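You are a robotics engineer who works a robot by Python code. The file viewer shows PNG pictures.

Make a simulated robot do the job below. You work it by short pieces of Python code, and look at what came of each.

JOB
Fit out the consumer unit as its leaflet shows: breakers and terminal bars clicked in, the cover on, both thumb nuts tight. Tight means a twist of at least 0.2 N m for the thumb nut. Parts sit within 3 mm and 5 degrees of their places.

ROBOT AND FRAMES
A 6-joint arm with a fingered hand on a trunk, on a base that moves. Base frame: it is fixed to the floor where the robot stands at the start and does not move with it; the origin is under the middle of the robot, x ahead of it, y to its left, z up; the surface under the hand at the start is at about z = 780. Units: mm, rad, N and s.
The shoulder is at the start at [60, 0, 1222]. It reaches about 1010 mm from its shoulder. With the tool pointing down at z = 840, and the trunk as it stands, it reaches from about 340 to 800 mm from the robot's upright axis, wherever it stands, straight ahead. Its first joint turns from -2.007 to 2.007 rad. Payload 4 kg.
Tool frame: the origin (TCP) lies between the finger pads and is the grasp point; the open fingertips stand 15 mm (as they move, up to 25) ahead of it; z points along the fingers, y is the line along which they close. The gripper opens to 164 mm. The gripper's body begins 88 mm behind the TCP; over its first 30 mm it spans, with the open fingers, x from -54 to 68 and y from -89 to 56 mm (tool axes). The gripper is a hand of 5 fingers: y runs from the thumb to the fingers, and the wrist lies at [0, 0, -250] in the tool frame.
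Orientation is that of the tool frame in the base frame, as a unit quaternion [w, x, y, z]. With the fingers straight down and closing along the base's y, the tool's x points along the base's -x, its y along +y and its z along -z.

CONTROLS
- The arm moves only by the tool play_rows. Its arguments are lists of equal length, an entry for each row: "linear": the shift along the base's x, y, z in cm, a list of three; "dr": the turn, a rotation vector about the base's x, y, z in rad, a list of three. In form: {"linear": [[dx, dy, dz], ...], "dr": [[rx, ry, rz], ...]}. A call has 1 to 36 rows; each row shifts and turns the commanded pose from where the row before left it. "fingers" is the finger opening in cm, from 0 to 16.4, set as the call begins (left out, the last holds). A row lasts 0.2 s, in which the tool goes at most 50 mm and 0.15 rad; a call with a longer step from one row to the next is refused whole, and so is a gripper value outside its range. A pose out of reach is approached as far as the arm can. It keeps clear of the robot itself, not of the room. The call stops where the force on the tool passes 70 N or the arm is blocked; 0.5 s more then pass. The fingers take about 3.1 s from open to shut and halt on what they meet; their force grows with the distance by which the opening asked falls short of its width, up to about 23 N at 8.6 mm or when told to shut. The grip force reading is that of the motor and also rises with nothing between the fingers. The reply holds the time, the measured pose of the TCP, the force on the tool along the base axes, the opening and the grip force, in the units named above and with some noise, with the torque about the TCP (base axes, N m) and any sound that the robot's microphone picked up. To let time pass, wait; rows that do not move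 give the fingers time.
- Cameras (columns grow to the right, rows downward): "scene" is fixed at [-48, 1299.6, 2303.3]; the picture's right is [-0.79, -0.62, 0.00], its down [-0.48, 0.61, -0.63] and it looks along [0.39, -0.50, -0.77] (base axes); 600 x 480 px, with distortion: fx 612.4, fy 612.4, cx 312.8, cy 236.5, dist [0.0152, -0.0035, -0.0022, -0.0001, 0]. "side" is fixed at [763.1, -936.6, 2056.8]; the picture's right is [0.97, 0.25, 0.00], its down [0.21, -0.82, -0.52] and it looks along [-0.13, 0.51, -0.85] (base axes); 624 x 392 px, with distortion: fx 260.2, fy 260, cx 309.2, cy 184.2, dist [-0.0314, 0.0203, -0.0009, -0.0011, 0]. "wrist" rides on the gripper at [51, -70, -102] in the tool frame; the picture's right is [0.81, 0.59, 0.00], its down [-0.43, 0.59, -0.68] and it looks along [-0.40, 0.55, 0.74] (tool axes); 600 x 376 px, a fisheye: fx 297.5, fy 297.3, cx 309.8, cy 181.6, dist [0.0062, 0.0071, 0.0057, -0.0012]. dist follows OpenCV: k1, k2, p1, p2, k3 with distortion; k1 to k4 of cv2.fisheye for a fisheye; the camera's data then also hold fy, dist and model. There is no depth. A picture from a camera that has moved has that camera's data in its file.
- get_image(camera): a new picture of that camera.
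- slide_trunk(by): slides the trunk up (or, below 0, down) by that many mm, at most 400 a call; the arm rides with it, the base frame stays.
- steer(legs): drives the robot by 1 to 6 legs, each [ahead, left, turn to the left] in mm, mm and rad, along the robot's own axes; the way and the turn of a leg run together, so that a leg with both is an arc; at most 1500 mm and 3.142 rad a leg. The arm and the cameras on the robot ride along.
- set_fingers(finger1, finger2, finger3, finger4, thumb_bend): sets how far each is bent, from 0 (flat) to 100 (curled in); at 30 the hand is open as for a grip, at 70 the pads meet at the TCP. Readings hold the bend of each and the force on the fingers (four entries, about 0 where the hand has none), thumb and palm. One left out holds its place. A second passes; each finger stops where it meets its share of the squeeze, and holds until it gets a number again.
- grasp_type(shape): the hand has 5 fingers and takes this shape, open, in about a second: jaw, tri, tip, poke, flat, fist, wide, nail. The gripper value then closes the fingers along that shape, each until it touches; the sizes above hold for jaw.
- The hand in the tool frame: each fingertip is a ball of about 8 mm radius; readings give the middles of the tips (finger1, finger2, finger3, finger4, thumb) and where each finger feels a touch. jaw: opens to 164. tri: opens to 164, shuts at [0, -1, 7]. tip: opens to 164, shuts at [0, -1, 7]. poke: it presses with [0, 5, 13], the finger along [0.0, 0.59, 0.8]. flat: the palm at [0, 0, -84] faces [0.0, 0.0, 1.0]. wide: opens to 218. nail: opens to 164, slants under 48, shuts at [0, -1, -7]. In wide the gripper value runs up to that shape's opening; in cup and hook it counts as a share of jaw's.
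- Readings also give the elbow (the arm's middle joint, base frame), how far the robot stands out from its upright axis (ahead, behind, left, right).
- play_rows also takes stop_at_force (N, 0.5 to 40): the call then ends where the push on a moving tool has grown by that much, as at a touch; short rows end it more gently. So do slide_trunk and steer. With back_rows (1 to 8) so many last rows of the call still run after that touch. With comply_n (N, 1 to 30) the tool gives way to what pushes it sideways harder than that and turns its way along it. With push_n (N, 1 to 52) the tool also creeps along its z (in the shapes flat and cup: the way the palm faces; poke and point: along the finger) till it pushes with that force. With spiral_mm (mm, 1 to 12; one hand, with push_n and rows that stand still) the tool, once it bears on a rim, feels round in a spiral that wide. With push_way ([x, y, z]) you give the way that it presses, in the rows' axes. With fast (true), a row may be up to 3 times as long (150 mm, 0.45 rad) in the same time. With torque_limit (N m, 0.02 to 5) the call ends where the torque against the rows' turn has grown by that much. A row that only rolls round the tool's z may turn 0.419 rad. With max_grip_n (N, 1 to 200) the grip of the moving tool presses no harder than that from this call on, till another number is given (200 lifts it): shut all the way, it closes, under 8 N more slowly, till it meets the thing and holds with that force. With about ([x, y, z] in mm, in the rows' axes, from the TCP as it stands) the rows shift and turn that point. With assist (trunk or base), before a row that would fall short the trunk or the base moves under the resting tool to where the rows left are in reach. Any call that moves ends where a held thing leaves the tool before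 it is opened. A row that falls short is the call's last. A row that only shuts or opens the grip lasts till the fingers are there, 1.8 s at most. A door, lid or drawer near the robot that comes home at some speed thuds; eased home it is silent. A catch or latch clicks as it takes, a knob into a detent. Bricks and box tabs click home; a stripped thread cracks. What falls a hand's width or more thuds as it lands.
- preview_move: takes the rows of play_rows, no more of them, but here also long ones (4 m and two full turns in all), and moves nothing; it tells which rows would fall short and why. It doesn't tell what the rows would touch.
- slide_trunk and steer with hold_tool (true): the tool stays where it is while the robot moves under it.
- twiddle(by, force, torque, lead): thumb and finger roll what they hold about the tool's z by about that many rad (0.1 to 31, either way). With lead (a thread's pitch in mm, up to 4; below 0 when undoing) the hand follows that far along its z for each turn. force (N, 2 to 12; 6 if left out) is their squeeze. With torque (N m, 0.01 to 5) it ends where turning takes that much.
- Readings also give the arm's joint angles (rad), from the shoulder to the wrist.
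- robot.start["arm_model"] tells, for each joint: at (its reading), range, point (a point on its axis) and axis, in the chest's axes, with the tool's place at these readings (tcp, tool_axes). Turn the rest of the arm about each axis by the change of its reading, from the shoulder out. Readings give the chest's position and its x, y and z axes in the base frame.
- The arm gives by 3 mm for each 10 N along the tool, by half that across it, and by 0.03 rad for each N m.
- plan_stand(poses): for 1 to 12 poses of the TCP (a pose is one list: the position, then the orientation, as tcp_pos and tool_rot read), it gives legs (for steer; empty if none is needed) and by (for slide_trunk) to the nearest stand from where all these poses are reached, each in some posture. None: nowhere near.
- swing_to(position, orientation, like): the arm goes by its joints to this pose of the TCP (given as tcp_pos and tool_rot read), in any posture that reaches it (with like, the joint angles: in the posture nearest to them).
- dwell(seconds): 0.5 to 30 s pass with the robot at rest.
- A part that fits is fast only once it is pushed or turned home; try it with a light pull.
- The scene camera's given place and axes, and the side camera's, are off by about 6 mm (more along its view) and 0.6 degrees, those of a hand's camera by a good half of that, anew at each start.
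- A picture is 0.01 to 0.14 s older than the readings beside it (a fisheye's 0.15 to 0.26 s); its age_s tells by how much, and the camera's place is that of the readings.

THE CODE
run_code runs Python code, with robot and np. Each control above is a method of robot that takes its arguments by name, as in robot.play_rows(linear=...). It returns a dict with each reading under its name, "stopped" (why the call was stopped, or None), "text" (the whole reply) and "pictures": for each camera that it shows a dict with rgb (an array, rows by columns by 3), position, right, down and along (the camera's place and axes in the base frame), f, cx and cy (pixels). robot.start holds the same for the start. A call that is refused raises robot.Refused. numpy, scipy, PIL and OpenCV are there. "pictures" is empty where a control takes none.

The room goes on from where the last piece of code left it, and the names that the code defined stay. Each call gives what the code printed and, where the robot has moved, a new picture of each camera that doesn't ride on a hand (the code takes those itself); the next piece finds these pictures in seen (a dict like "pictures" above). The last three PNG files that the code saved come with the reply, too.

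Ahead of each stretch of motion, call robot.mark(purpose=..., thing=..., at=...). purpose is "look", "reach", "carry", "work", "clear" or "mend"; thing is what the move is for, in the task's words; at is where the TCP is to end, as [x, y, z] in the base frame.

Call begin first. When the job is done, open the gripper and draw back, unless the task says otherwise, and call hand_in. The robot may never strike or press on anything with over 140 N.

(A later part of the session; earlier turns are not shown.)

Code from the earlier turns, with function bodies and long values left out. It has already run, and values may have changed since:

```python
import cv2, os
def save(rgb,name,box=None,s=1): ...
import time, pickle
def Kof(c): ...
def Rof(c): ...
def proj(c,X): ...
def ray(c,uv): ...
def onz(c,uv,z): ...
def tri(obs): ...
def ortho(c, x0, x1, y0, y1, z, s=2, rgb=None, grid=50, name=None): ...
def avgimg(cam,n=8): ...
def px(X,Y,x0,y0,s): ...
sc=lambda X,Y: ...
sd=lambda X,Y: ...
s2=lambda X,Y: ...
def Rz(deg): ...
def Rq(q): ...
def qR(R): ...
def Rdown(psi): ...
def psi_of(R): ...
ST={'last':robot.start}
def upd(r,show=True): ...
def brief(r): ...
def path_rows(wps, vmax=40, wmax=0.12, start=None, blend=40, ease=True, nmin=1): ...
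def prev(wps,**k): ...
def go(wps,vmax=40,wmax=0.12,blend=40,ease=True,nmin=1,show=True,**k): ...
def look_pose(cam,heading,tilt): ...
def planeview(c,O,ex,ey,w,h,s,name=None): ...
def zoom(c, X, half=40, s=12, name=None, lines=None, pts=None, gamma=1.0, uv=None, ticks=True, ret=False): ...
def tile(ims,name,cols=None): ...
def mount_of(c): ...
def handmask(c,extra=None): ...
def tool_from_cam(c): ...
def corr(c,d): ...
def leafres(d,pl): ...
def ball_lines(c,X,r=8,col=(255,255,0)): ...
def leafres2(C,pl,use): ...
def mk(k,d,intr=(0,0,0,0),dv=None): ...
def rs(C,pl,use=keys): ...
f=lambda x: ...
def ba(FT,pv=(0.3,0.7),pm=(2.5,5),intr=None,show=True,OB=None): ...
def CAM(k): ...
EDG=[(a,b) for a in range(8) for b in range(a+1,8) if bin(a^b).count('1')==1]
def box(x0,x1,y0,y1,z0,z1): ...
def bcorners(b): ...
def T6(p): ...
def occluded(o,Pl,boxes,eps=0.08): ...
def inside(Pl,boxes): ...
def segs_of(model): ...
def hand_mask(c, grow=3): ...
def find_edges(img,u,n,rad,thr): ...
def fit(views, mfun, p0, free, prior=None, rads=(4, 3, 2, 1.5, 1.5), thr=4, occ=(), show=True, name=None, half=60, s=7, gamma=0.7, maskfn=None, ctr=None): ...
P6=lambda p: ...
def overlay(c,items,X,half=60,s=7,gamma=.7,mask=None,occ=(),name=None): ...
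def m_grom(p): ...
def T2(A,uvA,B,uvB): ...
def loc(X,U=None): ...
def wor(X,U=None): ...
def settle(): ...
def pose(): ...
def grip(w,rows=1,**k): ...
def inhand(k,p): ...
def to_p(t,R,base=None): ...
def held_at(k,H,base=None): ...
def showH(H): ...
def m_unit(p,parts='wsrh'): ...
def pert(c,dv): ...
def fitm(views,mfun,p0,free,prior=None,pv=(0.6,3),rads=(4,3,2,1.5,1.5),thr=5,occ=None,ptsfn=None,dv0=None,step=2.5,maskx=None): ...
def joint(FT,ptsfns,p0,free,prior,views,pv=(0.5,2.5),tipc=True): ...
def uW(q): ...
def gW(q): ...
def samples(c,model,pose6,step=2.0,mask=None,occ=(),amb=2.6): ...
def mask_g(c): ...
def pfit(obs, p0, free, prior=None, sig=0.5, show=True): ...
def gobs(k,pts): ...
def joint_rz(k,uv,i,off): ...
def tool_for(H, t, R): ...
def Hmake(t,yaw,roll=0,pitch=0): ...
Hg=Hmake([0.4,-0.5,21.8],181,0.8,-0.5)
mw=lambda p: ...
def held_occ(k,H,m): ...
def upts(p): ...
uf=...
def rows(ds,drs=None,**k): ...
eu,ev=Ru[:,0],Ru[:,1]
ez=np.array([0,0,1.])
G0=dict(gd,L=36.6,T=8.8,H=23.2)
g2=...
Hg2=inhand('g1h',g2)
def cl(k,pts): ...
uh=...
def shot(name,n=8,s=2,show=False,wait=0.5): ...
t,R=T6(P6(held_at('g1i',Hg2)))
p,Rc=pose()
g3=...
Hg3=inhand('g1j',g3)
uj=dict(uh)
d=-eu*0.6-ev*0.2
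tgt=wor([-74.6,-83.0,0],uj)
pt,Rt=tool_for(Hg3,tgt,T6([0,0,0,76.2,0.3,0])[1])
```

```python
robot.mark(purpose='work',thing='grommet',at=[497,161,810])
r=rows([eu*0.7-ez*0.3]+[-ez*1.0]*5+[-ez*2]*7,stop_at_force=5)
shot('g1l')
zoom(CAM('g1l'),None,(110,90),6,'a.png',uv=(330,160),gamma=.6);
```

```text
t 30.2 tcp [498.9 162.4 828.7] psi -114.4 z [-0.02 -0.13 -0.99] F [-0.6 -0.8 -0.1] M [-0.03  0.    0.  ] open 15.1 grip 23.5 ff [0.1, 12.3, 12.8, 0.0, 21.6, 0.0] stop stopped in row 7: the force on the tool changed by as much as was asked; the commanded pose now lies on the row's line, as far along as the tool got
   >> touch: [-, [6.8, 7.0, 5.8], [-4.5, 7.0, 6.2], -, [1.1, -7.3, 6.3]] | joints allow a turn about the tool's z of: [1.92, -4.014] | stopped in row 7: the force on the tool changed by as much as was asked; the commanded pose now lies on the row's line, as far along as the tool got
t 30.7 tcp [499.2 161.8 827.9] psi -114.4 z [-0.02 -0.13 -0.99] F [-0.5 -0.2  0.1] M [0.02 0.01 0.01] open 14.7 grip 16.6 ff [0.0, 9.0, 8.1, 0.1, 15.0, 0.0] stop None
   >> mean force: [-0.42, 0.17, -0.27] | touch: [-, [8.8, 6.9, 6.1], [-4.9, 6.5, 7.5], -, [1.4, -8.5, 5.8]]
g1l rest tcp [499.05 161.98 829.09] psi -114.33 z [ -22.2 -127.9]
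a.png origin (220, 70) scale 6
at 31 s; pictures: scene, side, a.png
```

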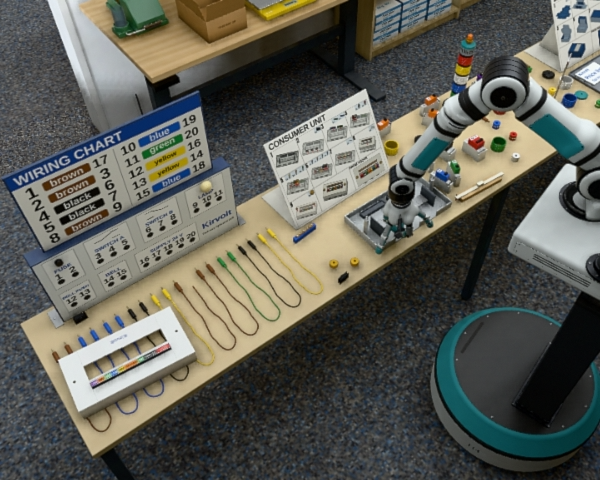

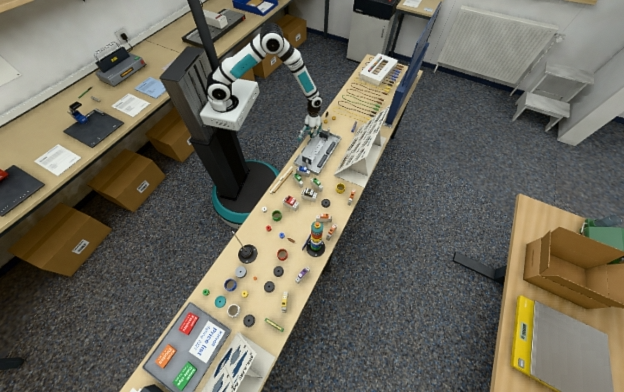

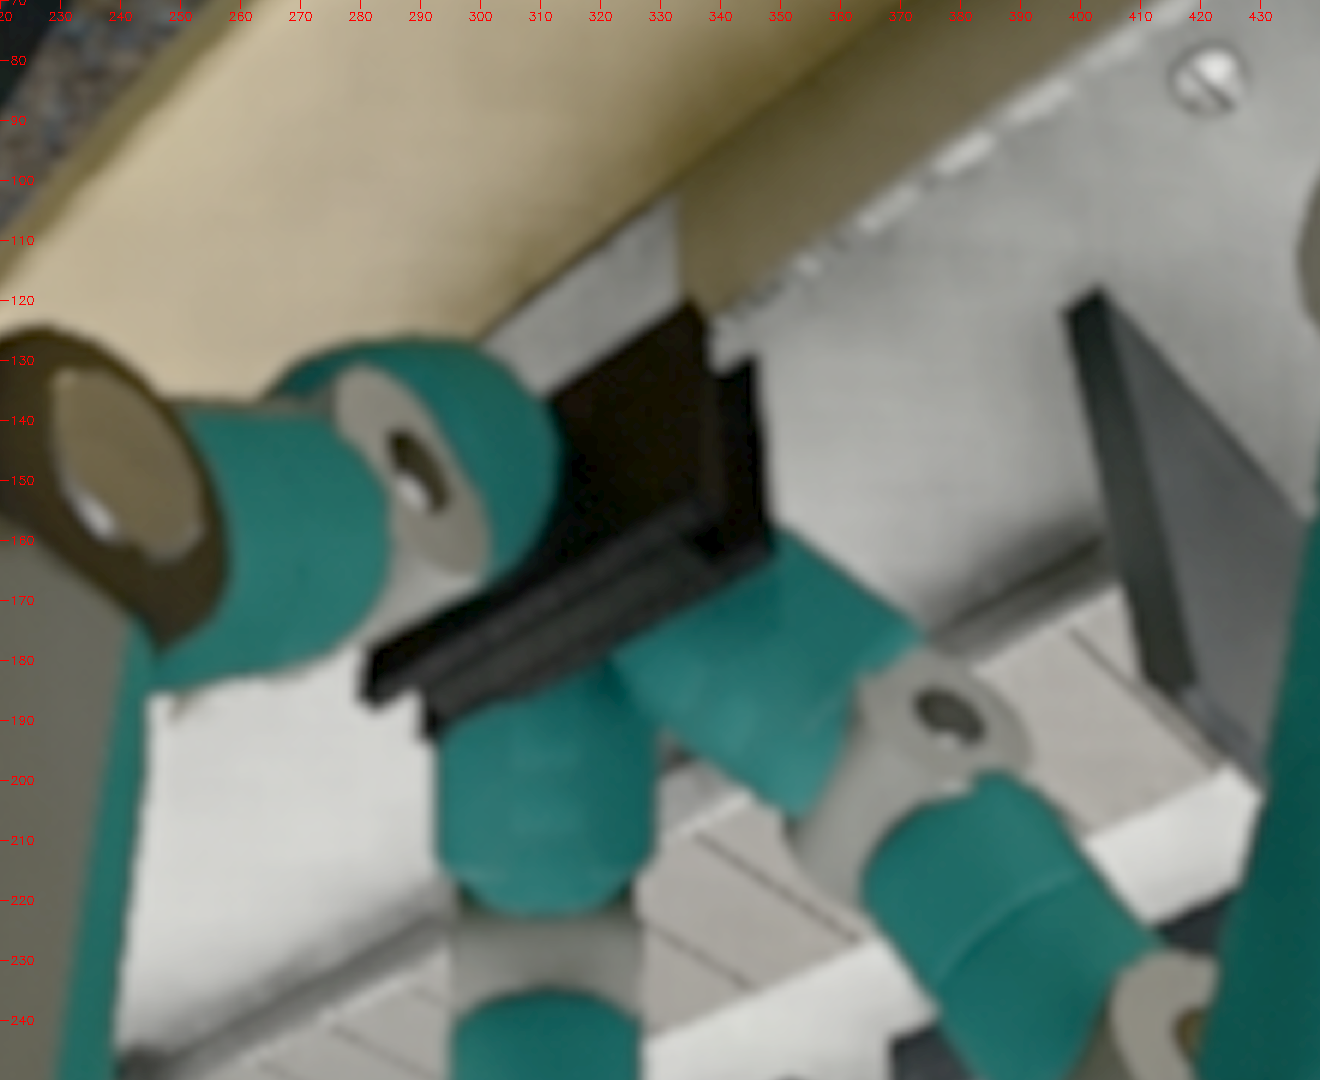

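```python
g4=pfit(gobs('g1l',[(334.7,119.3),(345.5,128.8),(349.2,161.5),(279.7,186.3),(290.5,194.2)]),dict(held_at('g1l',Hg3,G0)),['x','y','z','yaw','roll','pitch'],dict(x=1,y=3,z=1.5,yaw=15,roll=5,pitch=15))
Hg4=inhand('g1l',g4); showH(Hg4); print(ST['last']['fingertips'])
ul=pfit(cl('g1l',[(332.8,102.4),(397.0,122.0),(403.7,117.5),(413,188.5),(419.8,184),(421.7,83.5)]),uf,['x','y','z'])
t,R=T6(P6(g4))
for s_ in(1,-1): print('core corner',loc(t+R@np.array([s_*14.5,0,0]),ul))
g4['g']=3.9
overlay('g1l',[(m_unit(ul,'ws'),P6(ul)),(m_grom(g4),P6(g4))],P6(g4)[:3],(60,60),11,.5,name='a.png');
zoom(CAM('g1l'),None,(25,35),18,'b.png',uv=(338,140),gamma=.4);
S2=avgimg('scene',12); zoom(S2,P6(g4)[:3],30,16,'c.png');
```

```text
pfit x=499.34(0.31) y=161.78(0.53) z=807.03(0.56) yaw=71.23(0.76) roll=0.34(0.95) pitch=2.12(0.76) res [1.2, 0.4, -1.2, -0.6, -0.1, 0.1, -0.7, -0.5, 0.8, 0.6]
in hand t [ 2.71 -0.37 21.89] rot(deg) [-174.35    1.5    -5.25]
[[96.3, -31.6, 3.1], [8.2, 12.0, 6.8], [-8.3, 11.3, 6.3], [-87.9, -28.4, 5.0], [0.0, -13.2, 6.5]]
pfit x=560.08(0.34) y=69.48(0.28) z=783.79(0.48) res [-0.1, 0.0, 1.2, -0.7, -0.5, 0.5, 0.3, -0.4, 0.1, 0.6, -1.1, -0.0]
core corner [-88.64 -80.72  22.93]
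core corner [-59.74 -82.93  23.89]
b.png origin (313, 105) scale 18
c.png origin (368, 204) scale 16
at 31 s; pictures: a.png, b.png, c.png
```

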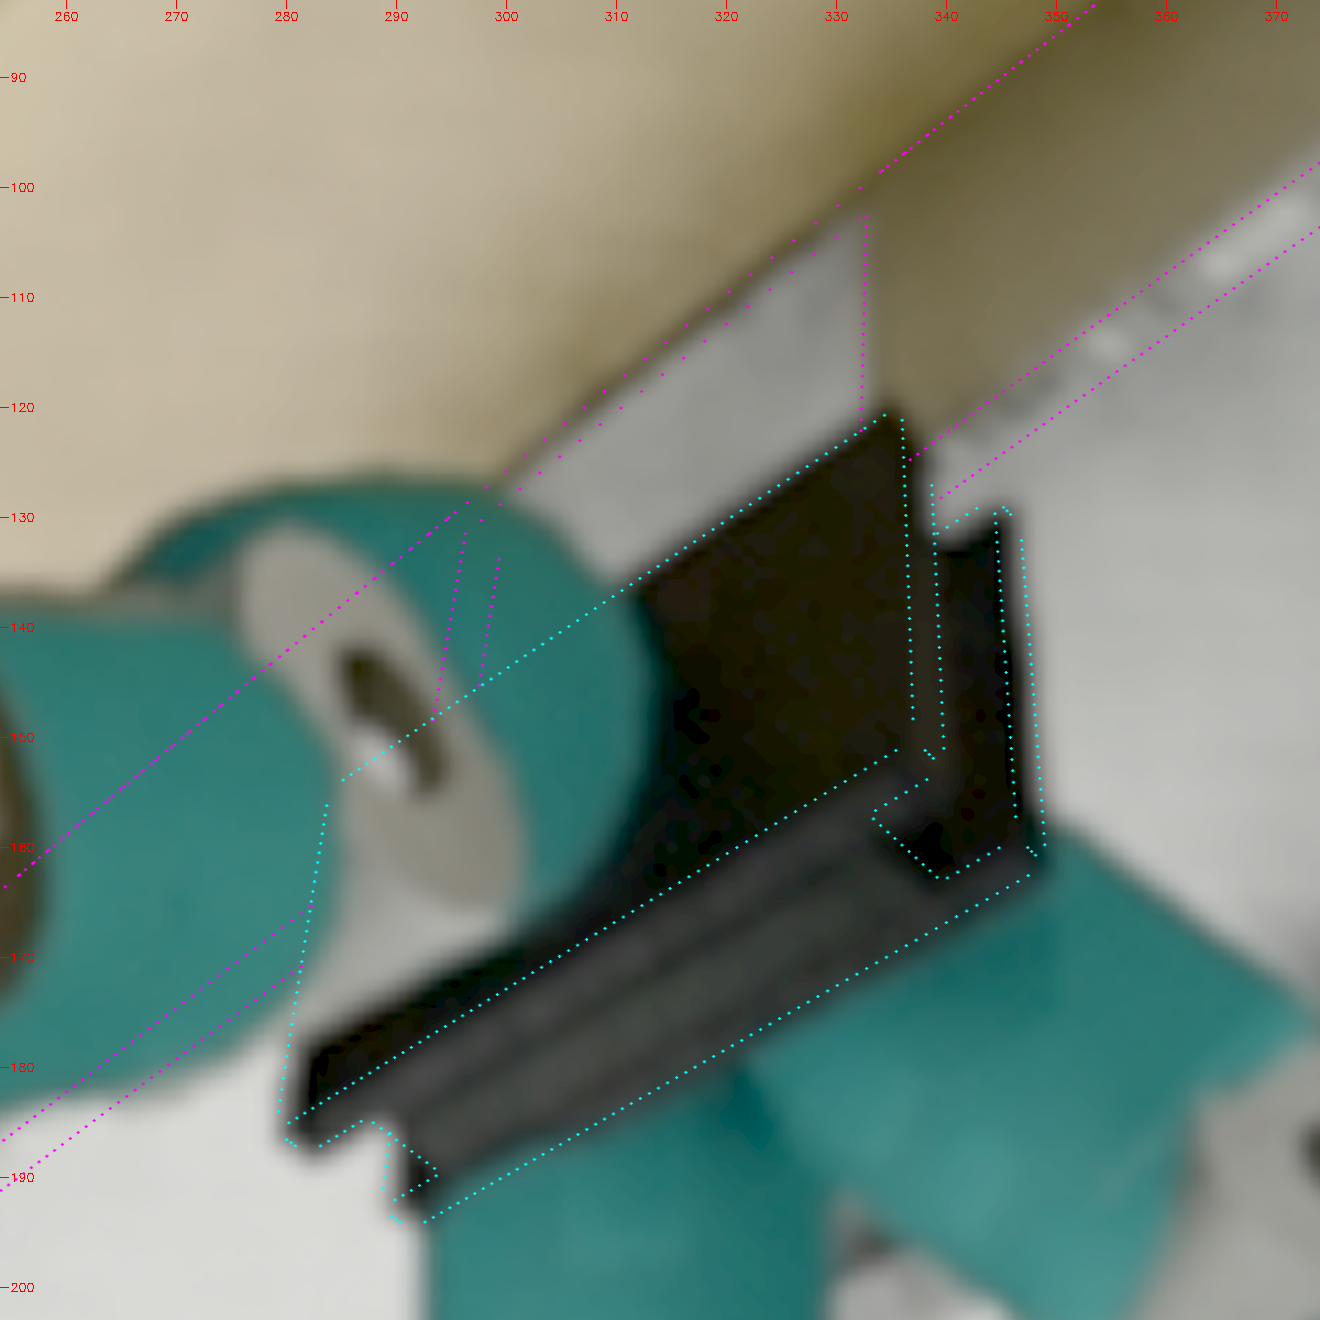

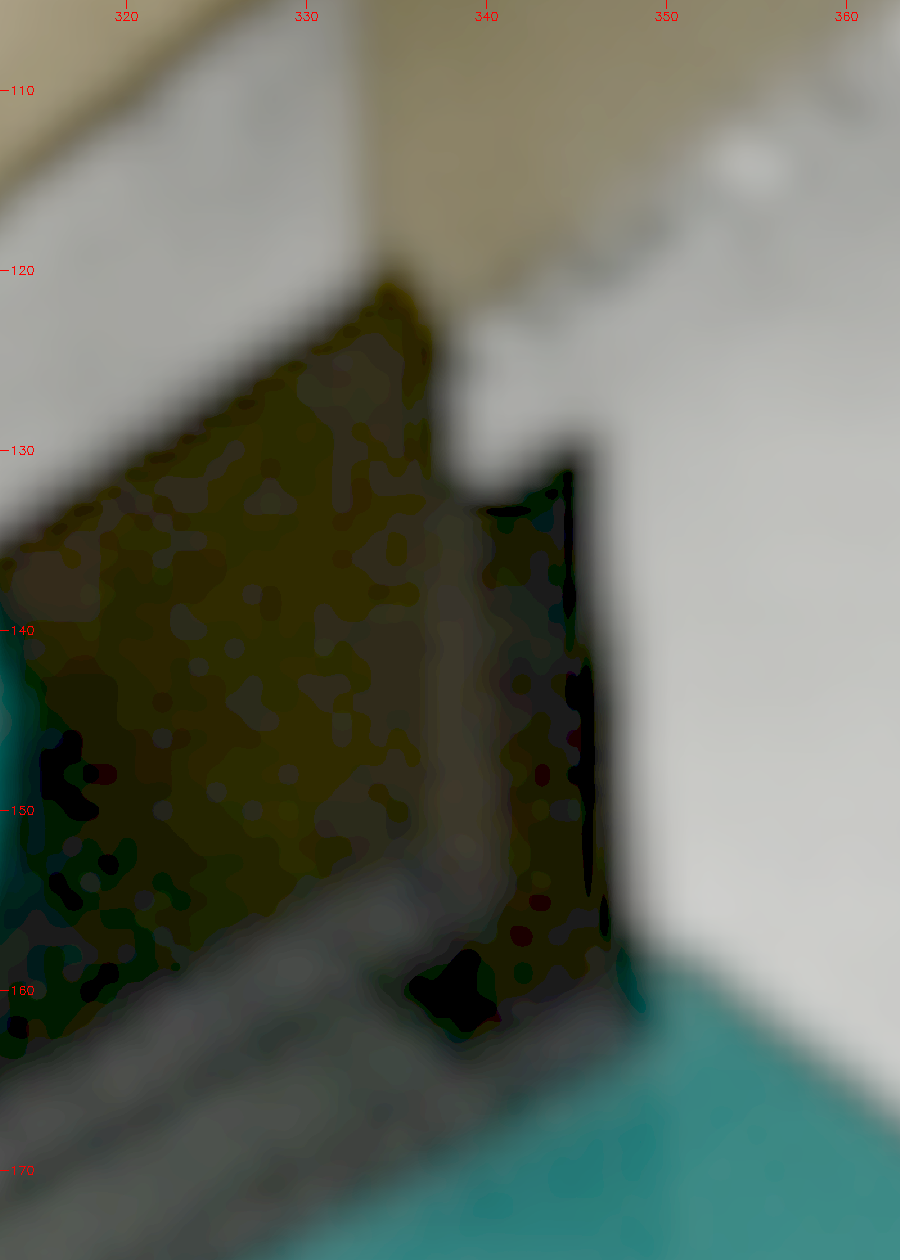

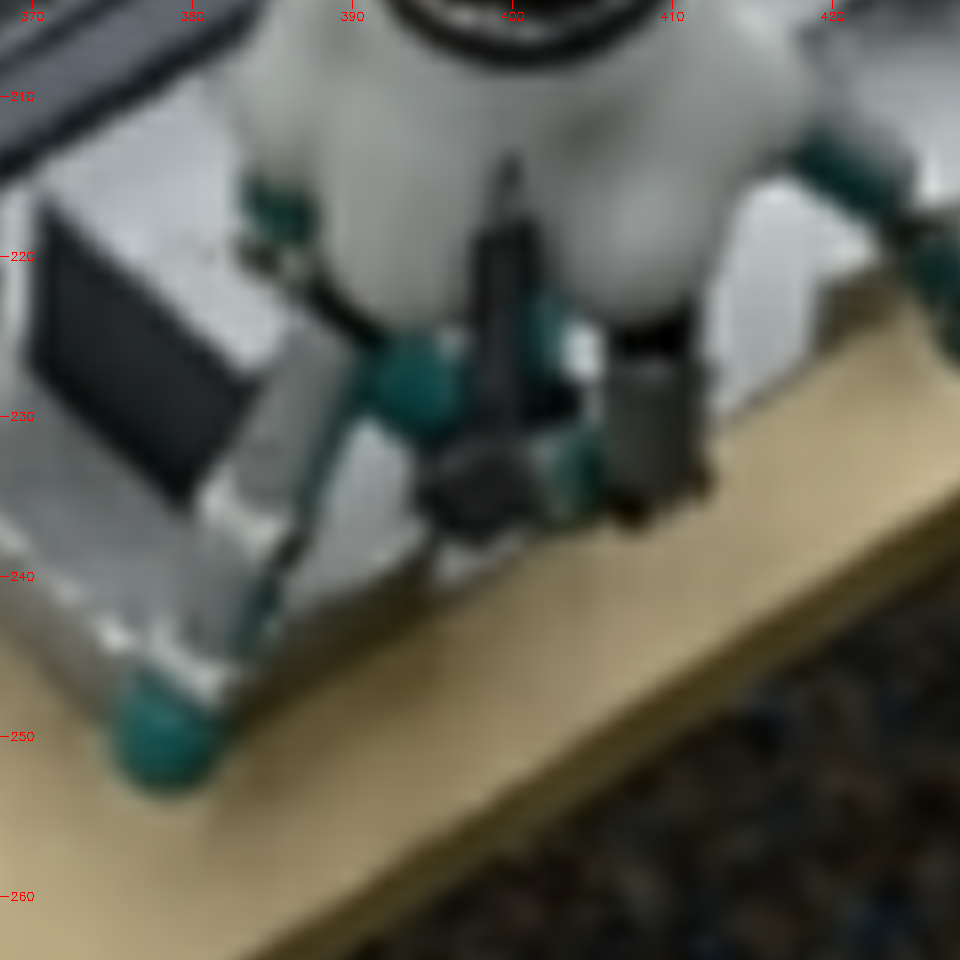

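```python
def rays_cam(c,u,v):
    d=np.asarray(c['dist'],float); x=(u-c['cx'])/c['f']; y=(v-c['cy'])/c['fy']; td=np.hypot(x,y); th=td.copy()
    for _ in range(8):
        t2=th*th; th=td/(1+d[0]*t2+d[1]*t2**2+d[2]*t2**3+d[3]*t2**4)
    s=np.sin(th)/np.maximum(td,1e-9); return np.stack([x*s,y*s,np.cos(th)],-1)
def teal(rgb):
    r,g,b=[rgb[...,i].astype(float) for i in range(3)]; return (g>r*1.7+6)&(b>r*1.5+5)&(np.abs(g-b)<0.3*g+3)
class RV:
    def __init__(s,k,roi,ss=4,excl=None,useteal=True,hand=None):
        s.k=k; s.c=c=CAM(k); x0,y0,x1,y1=s.roi=[int(v) for v in (max(roi[0],0),max(roi[1],0),min(roi[2],600),min(roi[3],376))]; s.ss=ss
        u,v=np.meshgrid(x0-.5+(np.arange((x1-x0)*ss)+.5)/ss,y0-.5+(np.arange((y1-y0)*ss)+.5)/ss)
        rg=np.random.default_rng(0); u=u+rg.uniform(-.5,.5,u.shape)/ss; v=v+rg.uniform(-.5,.5,u.shape)/ss
        s.D=(rays_cam(c,u,v)@Rof(c)).astype(np.float32); s.I=c['rgb'][y0:y1,x0:x1].astype(np.float32)
        m=np.zeros((376,600),np.uint8)
        if useteal: m|=cv2.dilate(teal(c['rgb']).astype(np.uint8),np.ones((4,4),np.uint8))
        if hand is not None: m|=hand_mask(c,hand).astype(np.uint8)
        for q in excl or []: cv2.fillPoly(m,[np.array(q,np.int32)],1)
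        s.ok=m[y0:y1,x0:x1]==0
    def ids(s,items):
        Hh,Ww=s.D.shape[:2]; Z=np.full((Hh,Ww),np.inf,np.float32); ID=np.zeros((Hh,Ww),np.int32); base=1; x0,y0,x1,y1=s.roi
        for model,p6 in items:
            boxes=model[0] if isinstance(model,tuple) else model; t,R=T6(p6); o=(R.T@(s.c['position']-t)).astype(np.float32)
            Dl=s.D@R.astype(np.float32); inv=1/np.where(np.abs(Dl)<1e-9,1e-9,Dl)
            for b in boxes:
                C=bcorners(b); pts=np.concatenate([C[i]+np.linspace(0,1,5)[:,None]*(C[j]-C[i]) for i,j in EDG]); uv=proj(s.c,pts@R.T+t)
                a0,b0=np.maximum(((uv.min(0)-3-[x0,y0])*s.ss).astype(int),0); a1,b1=np.minimum(((uv.max(0)+4-[x0,y0])*s.ss).astype(int),[Ww,Hh])
                if a1>a0 and b1>b0:
                    iv=inv[b0:b1,a0:a1]; t0=(b[0].astype(np.float32)-o)*iv; t1=(b[1].astype(np.float32)-o)*iv; tn=np.minimum(t0,t1); tx=np.maximum(t0,t1)
                    tf=np.minimum(np.minimum(tx[...,0],tx[...,1]),tx[...,2]); te=np.maximum(np.maximum(tn[...,0],tn[...,1]),tn[...,2]); z=Z[b0:b1,a0:a1]
                    h=(te<tf)&(te>0)&(te<z-1e-2); z[h]=te[h]; ID[b0:b1,a0:a1][h]=base+tn[h].argmax(1)
                base+=3
        return ID
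    def cover(s,ID,faces,sig):
        Hh,Ww=s.I.shape[:2]; out=[]
        for f in faces:
            a=cv2.resize((ID==f).astype(np.float32),(Ww,Hh),interpolation=cv2.INTER_AREA); out.append(cv2.GaussianBlur(a,(0,0),sig))
        return np.array(out)
    def prepare(s,items,sig,band=3,sm=4.0):
        ID=s.ids(items); s.faces=[f for f,n in zip(*np.unique(ID,return_counts=True))]; A=s.cover(ID,s.faces,sig); ok=s.ok.astype(np.float32)
        edge=(A.max(0)<0.9).astype(np.uint8); s.w=(cv2.dilate(edge,cv2.getStructuringElement(cv2.MORPH_ELLIPSE,(2*band-1,2*band-1)))>0)&s.ok; s.w[:2]=s.w[-2:]=False; s.w[:,:2]=s.w[:,-2:]=False
        M=A[:,s.ok].T; I=s.I[s.ok]; mean=I.mean(0); col=np.linalg.solve(M.T@M+0.02*np.eye(len(A)),M.T@(I-mean))+mean
        Cf=np.broadcast_to(col[:,None,None,:],(len(A),)+s.I.shape).astype(np.float32).copy()
        for it in range(4):
            res=s.I-(A[...,None]*Cf).sum(0)
            for i in range(len(A)):
                w=A[i]**4*ok; Cf[i]+=cv2.GaussianBlur(res*w[...,None],(0,0),sm)/(cv2.GaussianBlur(w,(0,0),sm)+0.01)[...,None]*0.9
        s.Cf=np.clip(Cf,0,255); s.sig=sig
    def synth(s,items): return (s.cover(s.ids(items),s.faces,s.sig)[...,None]*s.Cf).sum(0)
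    def res(s,items): return ((s.synth(items)-s.I)/(np.sqrt(s.I.mean(2,keepdims=True))+3))[s.w].ravel()
def rfit(rvs,itemfn,p0,free,prior=None,sigs=(1.0,0.9,0.85,0.85,0.85,0.85),step=None,show=True,dep=None,wt=1.2):
    # itemfn(p,k) -> [(model,pose6)]
    p=dict(p0); prior=prior or {}; pri=np.array([1/prior.get(k,20) for k in free]); x0=np.array([p0[k] for k in free],float)
    for sig in sigs:
        Hs=np.diag(pri**2); g=pri**2*(np.array([p[k] for k in free])-x0); cost=[]
        for v in rvs:
            v.prepare(itemfn(p,v.k),sig); r=v.res(itemfn(p,v.k)); w=1/np.sqrt(1+(r/0.5)**2); J=np.zeros((len(r),len(free)),np.float32)
            for j,k in enumerate(free):
                if dep and not dep(k,v.k): continue
                h=(step or {}).get(k,0.15); J[:,j]=(v.res(itemfn(dict(p,**{k:p[k]+h}),v.k))-v.res(itemfn(dict(p,**{k:p[k]-h}),v.k)))/(2*h)
            Jw=J*(w*wt)[:,None]; Hs+=Jw.T@Jw; g+=Jw.T@(r*w*wt); cost.append(np.sqrt(np.mean((r*w)**2)))
        dx=-np.linalg.solve(Hs,g)*1.2
        for j,k in enumerate(free): p[k]=float(p[k]+np.clip(dx[j],-1.5,1.5))
    sd=np.sqrt(np.diag(np.linalg.inv(Hs)))
    if show: print('rfit',np.round(cost,3).tolist(),' '.join('%s=%.2f(%.2f,%+.2f)'%(k,p[k],sd[j],dx[j]) for j,k in enumerate(free)))
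    return p
def rshow(rvs,itemfn,p,name,s=5,gamma=.55):
    ims=[]
    for v in rvs:
        v.prepare(itemfn(p,v.k),0.85); Sy=v.synth(itemfn(p,v.k)); d=np.clip(128+3*(v.I-Sy),0,255); d[~v.w]=90
        for a in (255*(v.I/255)**gamma,255*(np.clip(Sy,0,255)/255)**gamma,d): ims.append(cv2.resize(a.astype(np.uint8),None,fx=s,fy=s,interpolation=cv2.INTER_CUBIC))
    tile(ims,name,3)
def m_grom(p):
    L,T,H=p['L']/2,p['T']/2,p['H']
    return [box(-L,L,-T,-T+p['f'],0,H),box(-L,L,T-p['f'],T,0,H),box(-L+p['g'],L-p['g'],-T+.5,T-.5,0,H-0.05)]
thumbx=[[(255,100),(312,118),(316,150),(309,166),(284,180),(255,190)]]
GV=['g1f','g1k','g1l','g1i']; rvs=[RV(k,(268,110,356,203),excl=thumbx) for k in GV]
init={'g1f':held_at('g1f',Hg),'g1k':held_at('g1k',Hg3),'g1l':g4,'g1i':held_at('g1i',Hg2)}
pp=dict(L=36.3,T=9,H=23.8,f=2.5,g=3.8)
for k in GV:
    for n in('x','y','z','yaw','roll','pitch'): pp[k+n]=float(init[k][n])
itf=lambda p,k:[(m_grom(p),[p[k+n] for n in('x','y','z','yaw','roll','pitch')])]
free=['L','T','H','f','g']+[k+n for k in GV for n in('x','y','z','yaw','roll','pitch')]
t0=time.time()
pr={k+'z':0.5 for k in GV}; pr.update({k+'x':0.7 for k in GV})
pp=rfit(rvs,itf,pp,free,pr,dep=lambda n,k:n in('L','T','H','f','g') or n.startswith(k),step={k+n:.4 for k in GV for n in('yaw','roll','pitch')},sigs=(1,.9,.85,.85,.85,.85,.85,.85)); print(time.time()-t0)
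rshow(rvs,itf,pp,'a.png',4)
```

```text
rfit [0.23800000548362732, 0.2280000001192093, 0.23000000417232513, 0.2240000069141388] L=36.63(0.03,+0.08) T=9.24(0.02,-0.01) H=23.28(0.04,-0.10) f=2.29(0.01,-0.01) g=4.26(0.03,+0.04) g1fx=499.21(0.03,+0.00) g1fy=163.58(0.04,-0.01) g1fz=810.51(0.06,+0.01) g1fyaw=77.47(0.06,+0.12) g1froll=1.47(0.10,+0.08) g1fpitch=-0.12(0.08,-0.05) g1kx=497.46(0.02,-0.03) g1ky=163.34(0.04,+0.02) g1kz=809.12(0.06,+0.06) g1kyaw=74.98(0.06,+0.08) g1kroll=2.46(0.08,+0.17) g1kpitch=0.85(0.08,-0.06) g1lx=498.82(0.02,-0.03) g1ly=162.27(0.04,+0.03) g1lz=807.30(0.05,+0.06) g1lyaw=71.60(0.06,+0.09) g1lroll=3.11(0.09,+0.15) g1lpitch=1.22(0.09,-0.08) g1ix=498.19(0.03,-0.03) g1iy=164.56(0.04,-0.00) g1iz=806.60(0.07,+0.04) g1iyaw=78.39(0.07,+0.08) g1iroll=2.22(0.10,+0.15) g1ipitch=-8.32(0.11,-0.06)
10.791315078735352
at 31 s; pictures: a.png
```

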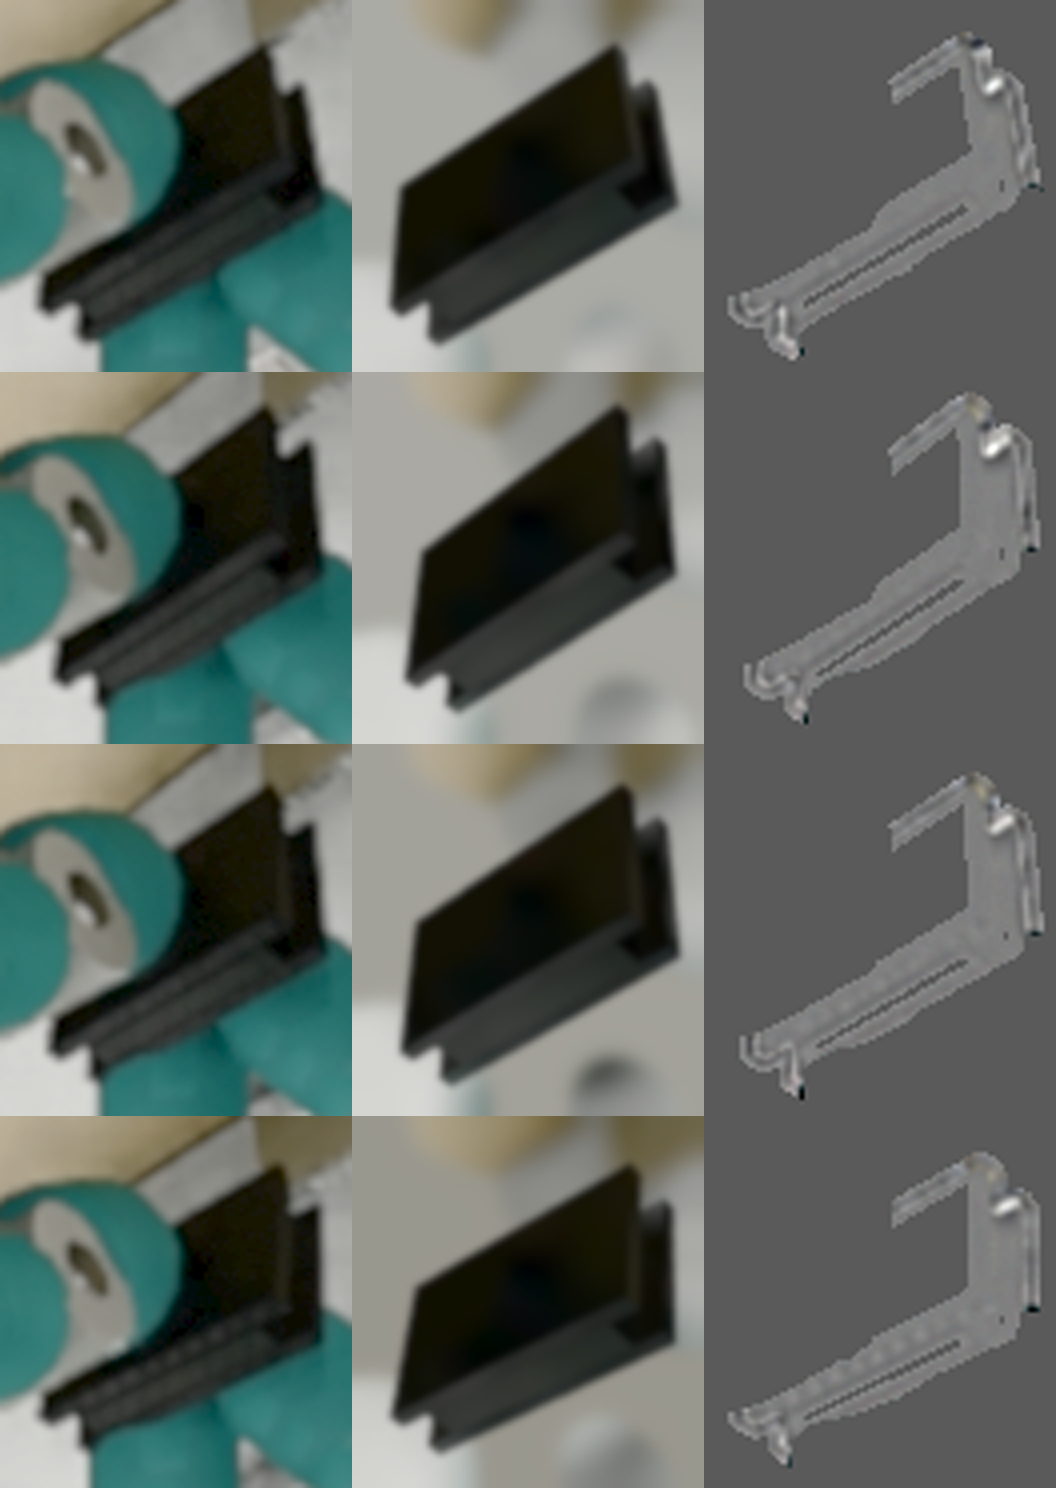

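```python
GD={k:pp[k] for k in('L','T','H','f','g')}
def getp(pp,k,base): return dict(base,**{n:pp[k+n] for n in('x','y','z','yaw','roll','pitch')})
for k,edge,wall in (('g1l',(333.1,118),[(345,118.0),(370,99.6)]),('g1i',(333.2,121),[(350,122.3),(380,103.6)]),('g1k',(333.0,116),[(345,115.2),(370,96.6)])):
    g=getp(pp,k,GD); t,R=T6(P6(g)); c=CAM(k)
    for zr in ((g['z']-0.3,) if k=='g1l' else (g['z']+2.1,) if k=='g1i' else (g['z']-3.5,)):
        w=[onz(c,uv,zr) for uv in wall]; vw=np.mean([q@ev for q in w])+1.25
        r_=ray(c,edge); E=c['position']+r_*(vw-1.25-c['position']@ev)/(r_@ev)
        print(k,'rim z',round(zr,1),'wall dir',np.degrees(np.arctan2(*(w[1]-w[0])[1::-1])).round(1),'corners (u from left edge, v from wall mid, z from rim):',[np.array([(t+R@[s_*14.05,0,0]-E)@eu,(t+R@[s_*14.05,0,0])@ev-vw,(t+R@[s_*14.05,0,0])[2]-zr]) for s_ in(1,-1)],'E',E@eu,vw)
```

```text
g1l rim z 807.0 wall dir 76.1 corners (u from left edge, v from wall mid, z from rim): [array([0.34, 0.22, 0.  ]), array([28.37, -1.78,  0.6 ])] E -294.8076114150957 444.06246604753414
g1i rim z 808.7 wall dir 77.3 corners (u from left edge, v from wall mid, z from rim): [array([-0.61, -1.01, -0.07]), array([27.17,  0.3 , -4.13])] E -295.7977929768252 442.4641916939915
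g1k rim z 805.6 wall dir 76.4 corners (u from left edge, v from wall mid, z from rim): [array([-0.77, -1.2 ,  3.29]), array([27.33, -1.55,  3.71])] E -294.4295317264218 443.0688346012612
at 31 s; pictures: none, as the robot has not moved
```

```python
g=getp(pp,'g1l',GD); t,R=T6(P6(g)); piv=t+R@[14,0,0]; p,Rc=pose()
Q=Rz(4.0); p1_=piv+Q@(p-piv)+eu*0.5-ev*0.1
lin,dr=path_rows([(p+ez*0.8,None),(p1_+ez*0.8,Q@Rc)],vmax=1.5,wmax=0.035,blend=0,ease=False)
ds=list(np.array(lin)*10)+[-ez*0.7]*5+[-ez*1.5]*9
r=rows(ds,dr+[[0,0,0]]*14,stop_at_force=5)
shot('g1m')
zoom(CAM('g1m'),None,(110,90),6,'a.png',uv=(330,160),gamma=.6);
```

```text
t 33.0 tcp [498.3 161.9 826.7] psi -110.2 z [-0.01 -0.13 -0.99] F [-0.5 -0.3 -1.2] M [ 0.    0.01 -0.02] open 15.0 grip 23.0 ff [0.0, 13.5, 12.0, 0.0, 22.7, 0.0] stop stopped in row 9: the force on the tool changed by as much as was asked; the commanded pose now lies on the row's line, as far along as the tool got
   >> touch: [-, [8.1, 7.2, 4.9], [-5.2, 6.5, 5.9], -, [1.3, -9.1, 6.4]] | joints allow a turn about the tool's z of: [1.92, -4.014] | stopped in row 9: the force on the tool changed by as much as was asked; the commanded pose now lies on the row's line, as far along as the tool got
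t 33.5 tcp [498.5 161.9 826.8] psi -110.2 z [-0.01 -0.13 -0.99] F [-0.8  0.4 -0.1] M [ 0.02  0.03 -0.04] open 15.9 grip 16.0 ff [0.0, 9.3, 8.5, 0.0, 15.6, 0.0] stop None
   >> mean force: [-0.47, 0.09, -0.18] | touch: [-, [8.1, 6.0, 5.1], [-5.0, 6.5, 6.0], -, [1.5, -8.8, 5.5]]
g1m rest tcp [497.74 161.95 827.35] psi -110.33 z [ -10.8 -128.5]
a.png origin (220, 70) scale 6
at 34 s; pictures: scene, side, a.png
```

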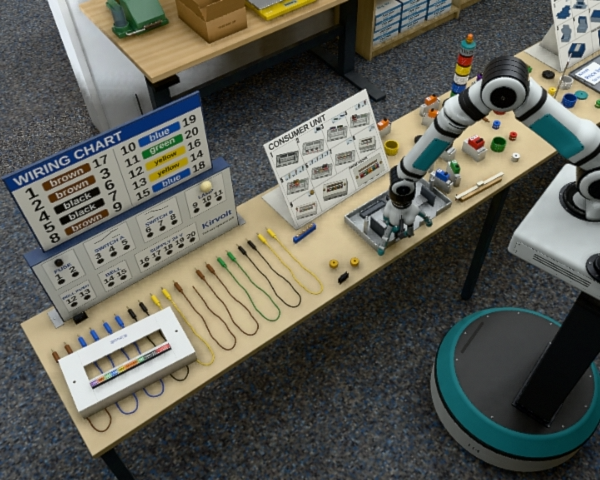

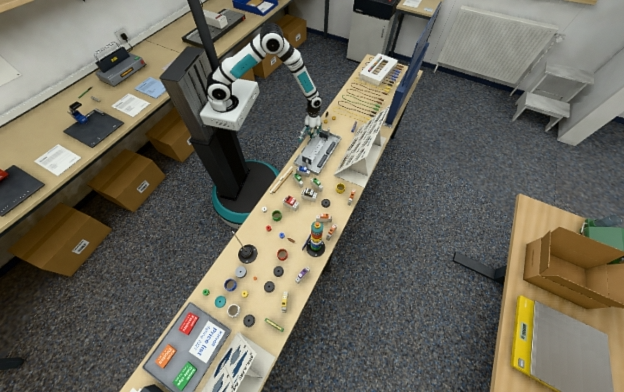

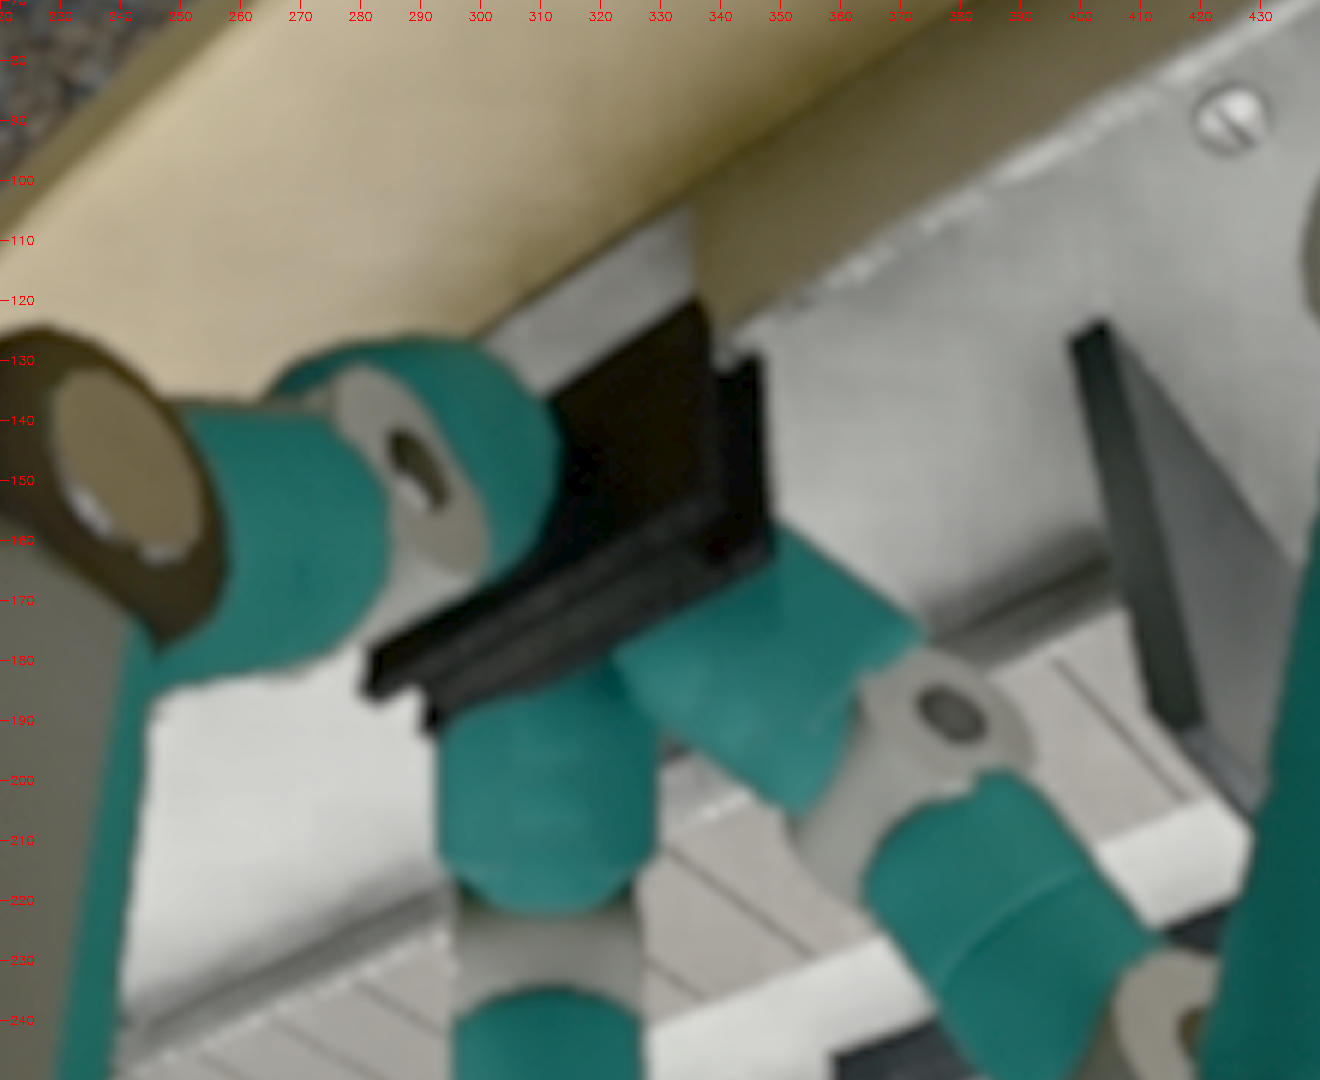

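```python
N6=('x','y','z','yaw','roll','pitch')
def gfit(k,p0,prior=None,name=None):
    v=[RV(k,(268,110,356,203),excl=thumbx)]; it=lambda p,k:[(m_grom(p),P6(p))]
    p=rfit(v,it,p0,list(N6),prior or dict(z=.5,x=.7),step=dict(yaw=.4,roll=.4,pitch=.4),sigs=(1.5,1.2,1,.9,.85,.85,.85))
    if name: rshow(v,it,p,name)
    return p
g5=gfit('g1m',held_at('g1m',inhand('g1l',g),GD)); showH(inhand('g1l',g)); showH(inhand('g1m',g5))
zoom(CAM('g1m'),None,(25,35),18,'b.png',uv=(338,135),gamma=.5);
for k,pts in (('g1l',[(332.8,102.4),(397.0,122.0),(403.7,117.5),(413,188.5),(419.8,184),(421.7,83.5)]),('g1m',[(335.3,103.6),(398.0,126.5),(404.6,122.5),(414,194.5),(421,190),(425.3,90.3)])):
    uh_=pfit(cl(k,pts),uf,['x','y','z']); print(k,'tool in unit frame',loc(tool_from_cam(CAM(k))[0],uh_))
t,R=T6(P6(g5)); print([loc(t+R@np.array([s_*14.05,0,0]),uh_) for s_ in(1,-1)])
```

```text
rfit [0.21799999475479126] x=497.54(0.02,+0.00) y=163.00(0.04,+0.00) z=805.68(0.04,-0.00) yaw=75.95(0.05,-0.01) roll=2.93(0.08,-0.02) pitch=-0.14(0.09,+0.01)
in hand t [ 2.91 -1.04 21.57] rot(deg) [-173.99    4.22   -6.15]
in hand t [ 3.6  -1.3  21.36] rot(deg) [-173.68    4.12   -7.45]
b.png origin (313, 100) scale 18
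pfit x=560.08(0.34) y=69.48(0.28) z=783.79(0.48) res [-0.1, 0.0, 1.2, -0.7, -0.5, 0.5, 0.3, -0.4, 0.1, 0.6, -1.1, -0.0]
g1l tool in unit frame [-74.23 -82.19  45.46]
pfit x=558.82(0.36) y=70.67(0.26) z=783.62(0.47) res [0.1, -0.1, 0.9, -0.4, -0.5, 0.6, 0.1, -0.6, -0.0, 0.8, -0.6, -0.3]
g1m tool in unit frame [-73.04 -81.94  43.89]
[array([-88.15, -82.44,  22.31]), array([-60.05, -82.27,  22.14])]
at 34 s; pictures: b.png
```

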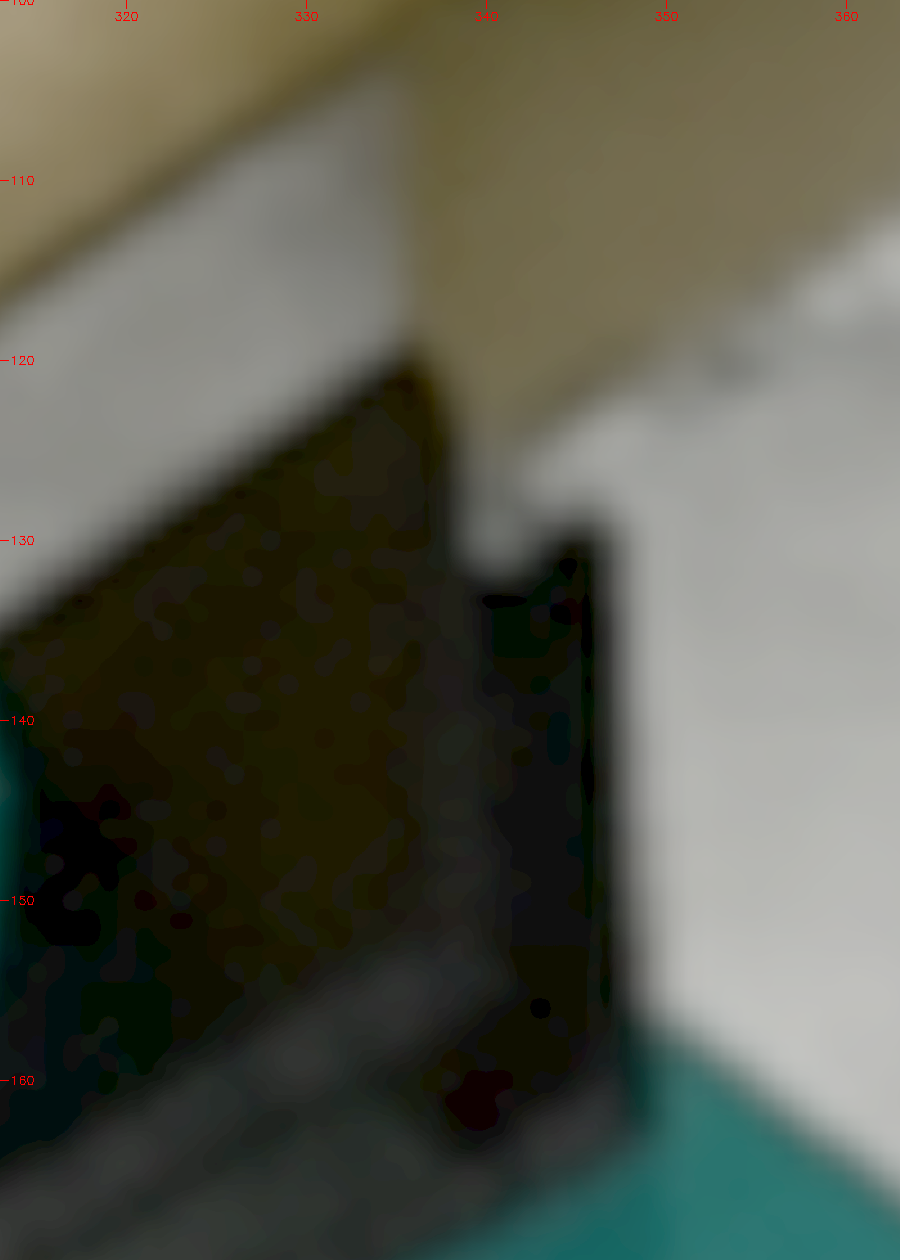

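```python
r=rows([-ez*1.5]*9,stop_at_force=11)
shot('g1n')
zoom(CAM('g1n'),None,(110,90),6,'a.png',uv=(330,160),gamma=.6);
```

```text
t 35.8 tcp [498.5 161.6 815.5] psi -110.2 z [-0.01 -0.13 -0.99] F [-1.8  0.8 -0.2] M [ 0.    0.04 -0.02] open 15.6 grip 15.9 ff [0.0, 11.9, 10.6, 0.0, 20.6, 0.0] stop None
   >> touch: [-, [7.4, 6.0, 4.3], [-5.1, 7.4, 6.4], -, [1.7, -8.3, 5.5]] | joints allow a turn about the tool's z of: [1.92, -4.014]
t 36.3 tcp [498.5 161.7 815.6] psi -110.2 z [-0.01 -0.13 -0.99] F [-0.8  1.4  0.5] M [-0.02  0.01 -0.03] open 15.7 grip 16.0 ff [0.1, 9.8, 7.9, 0.1, 16.4, 0.1] stop None
   >> mean force: [-1.06, 0.33, 0.27] | touch: [-, [7.4, 7.1, 4.5], [-5.4, 6.6, 6.7], -, [1.5, -9.4, 6.8]]
g1n rest tcp [498.35 162.26 813.76] psi -110.26 z [ -11.5 -127.9]
a.png origin (220, 70) scale 6
at 36 s; pictures: scene, side, a.png
```

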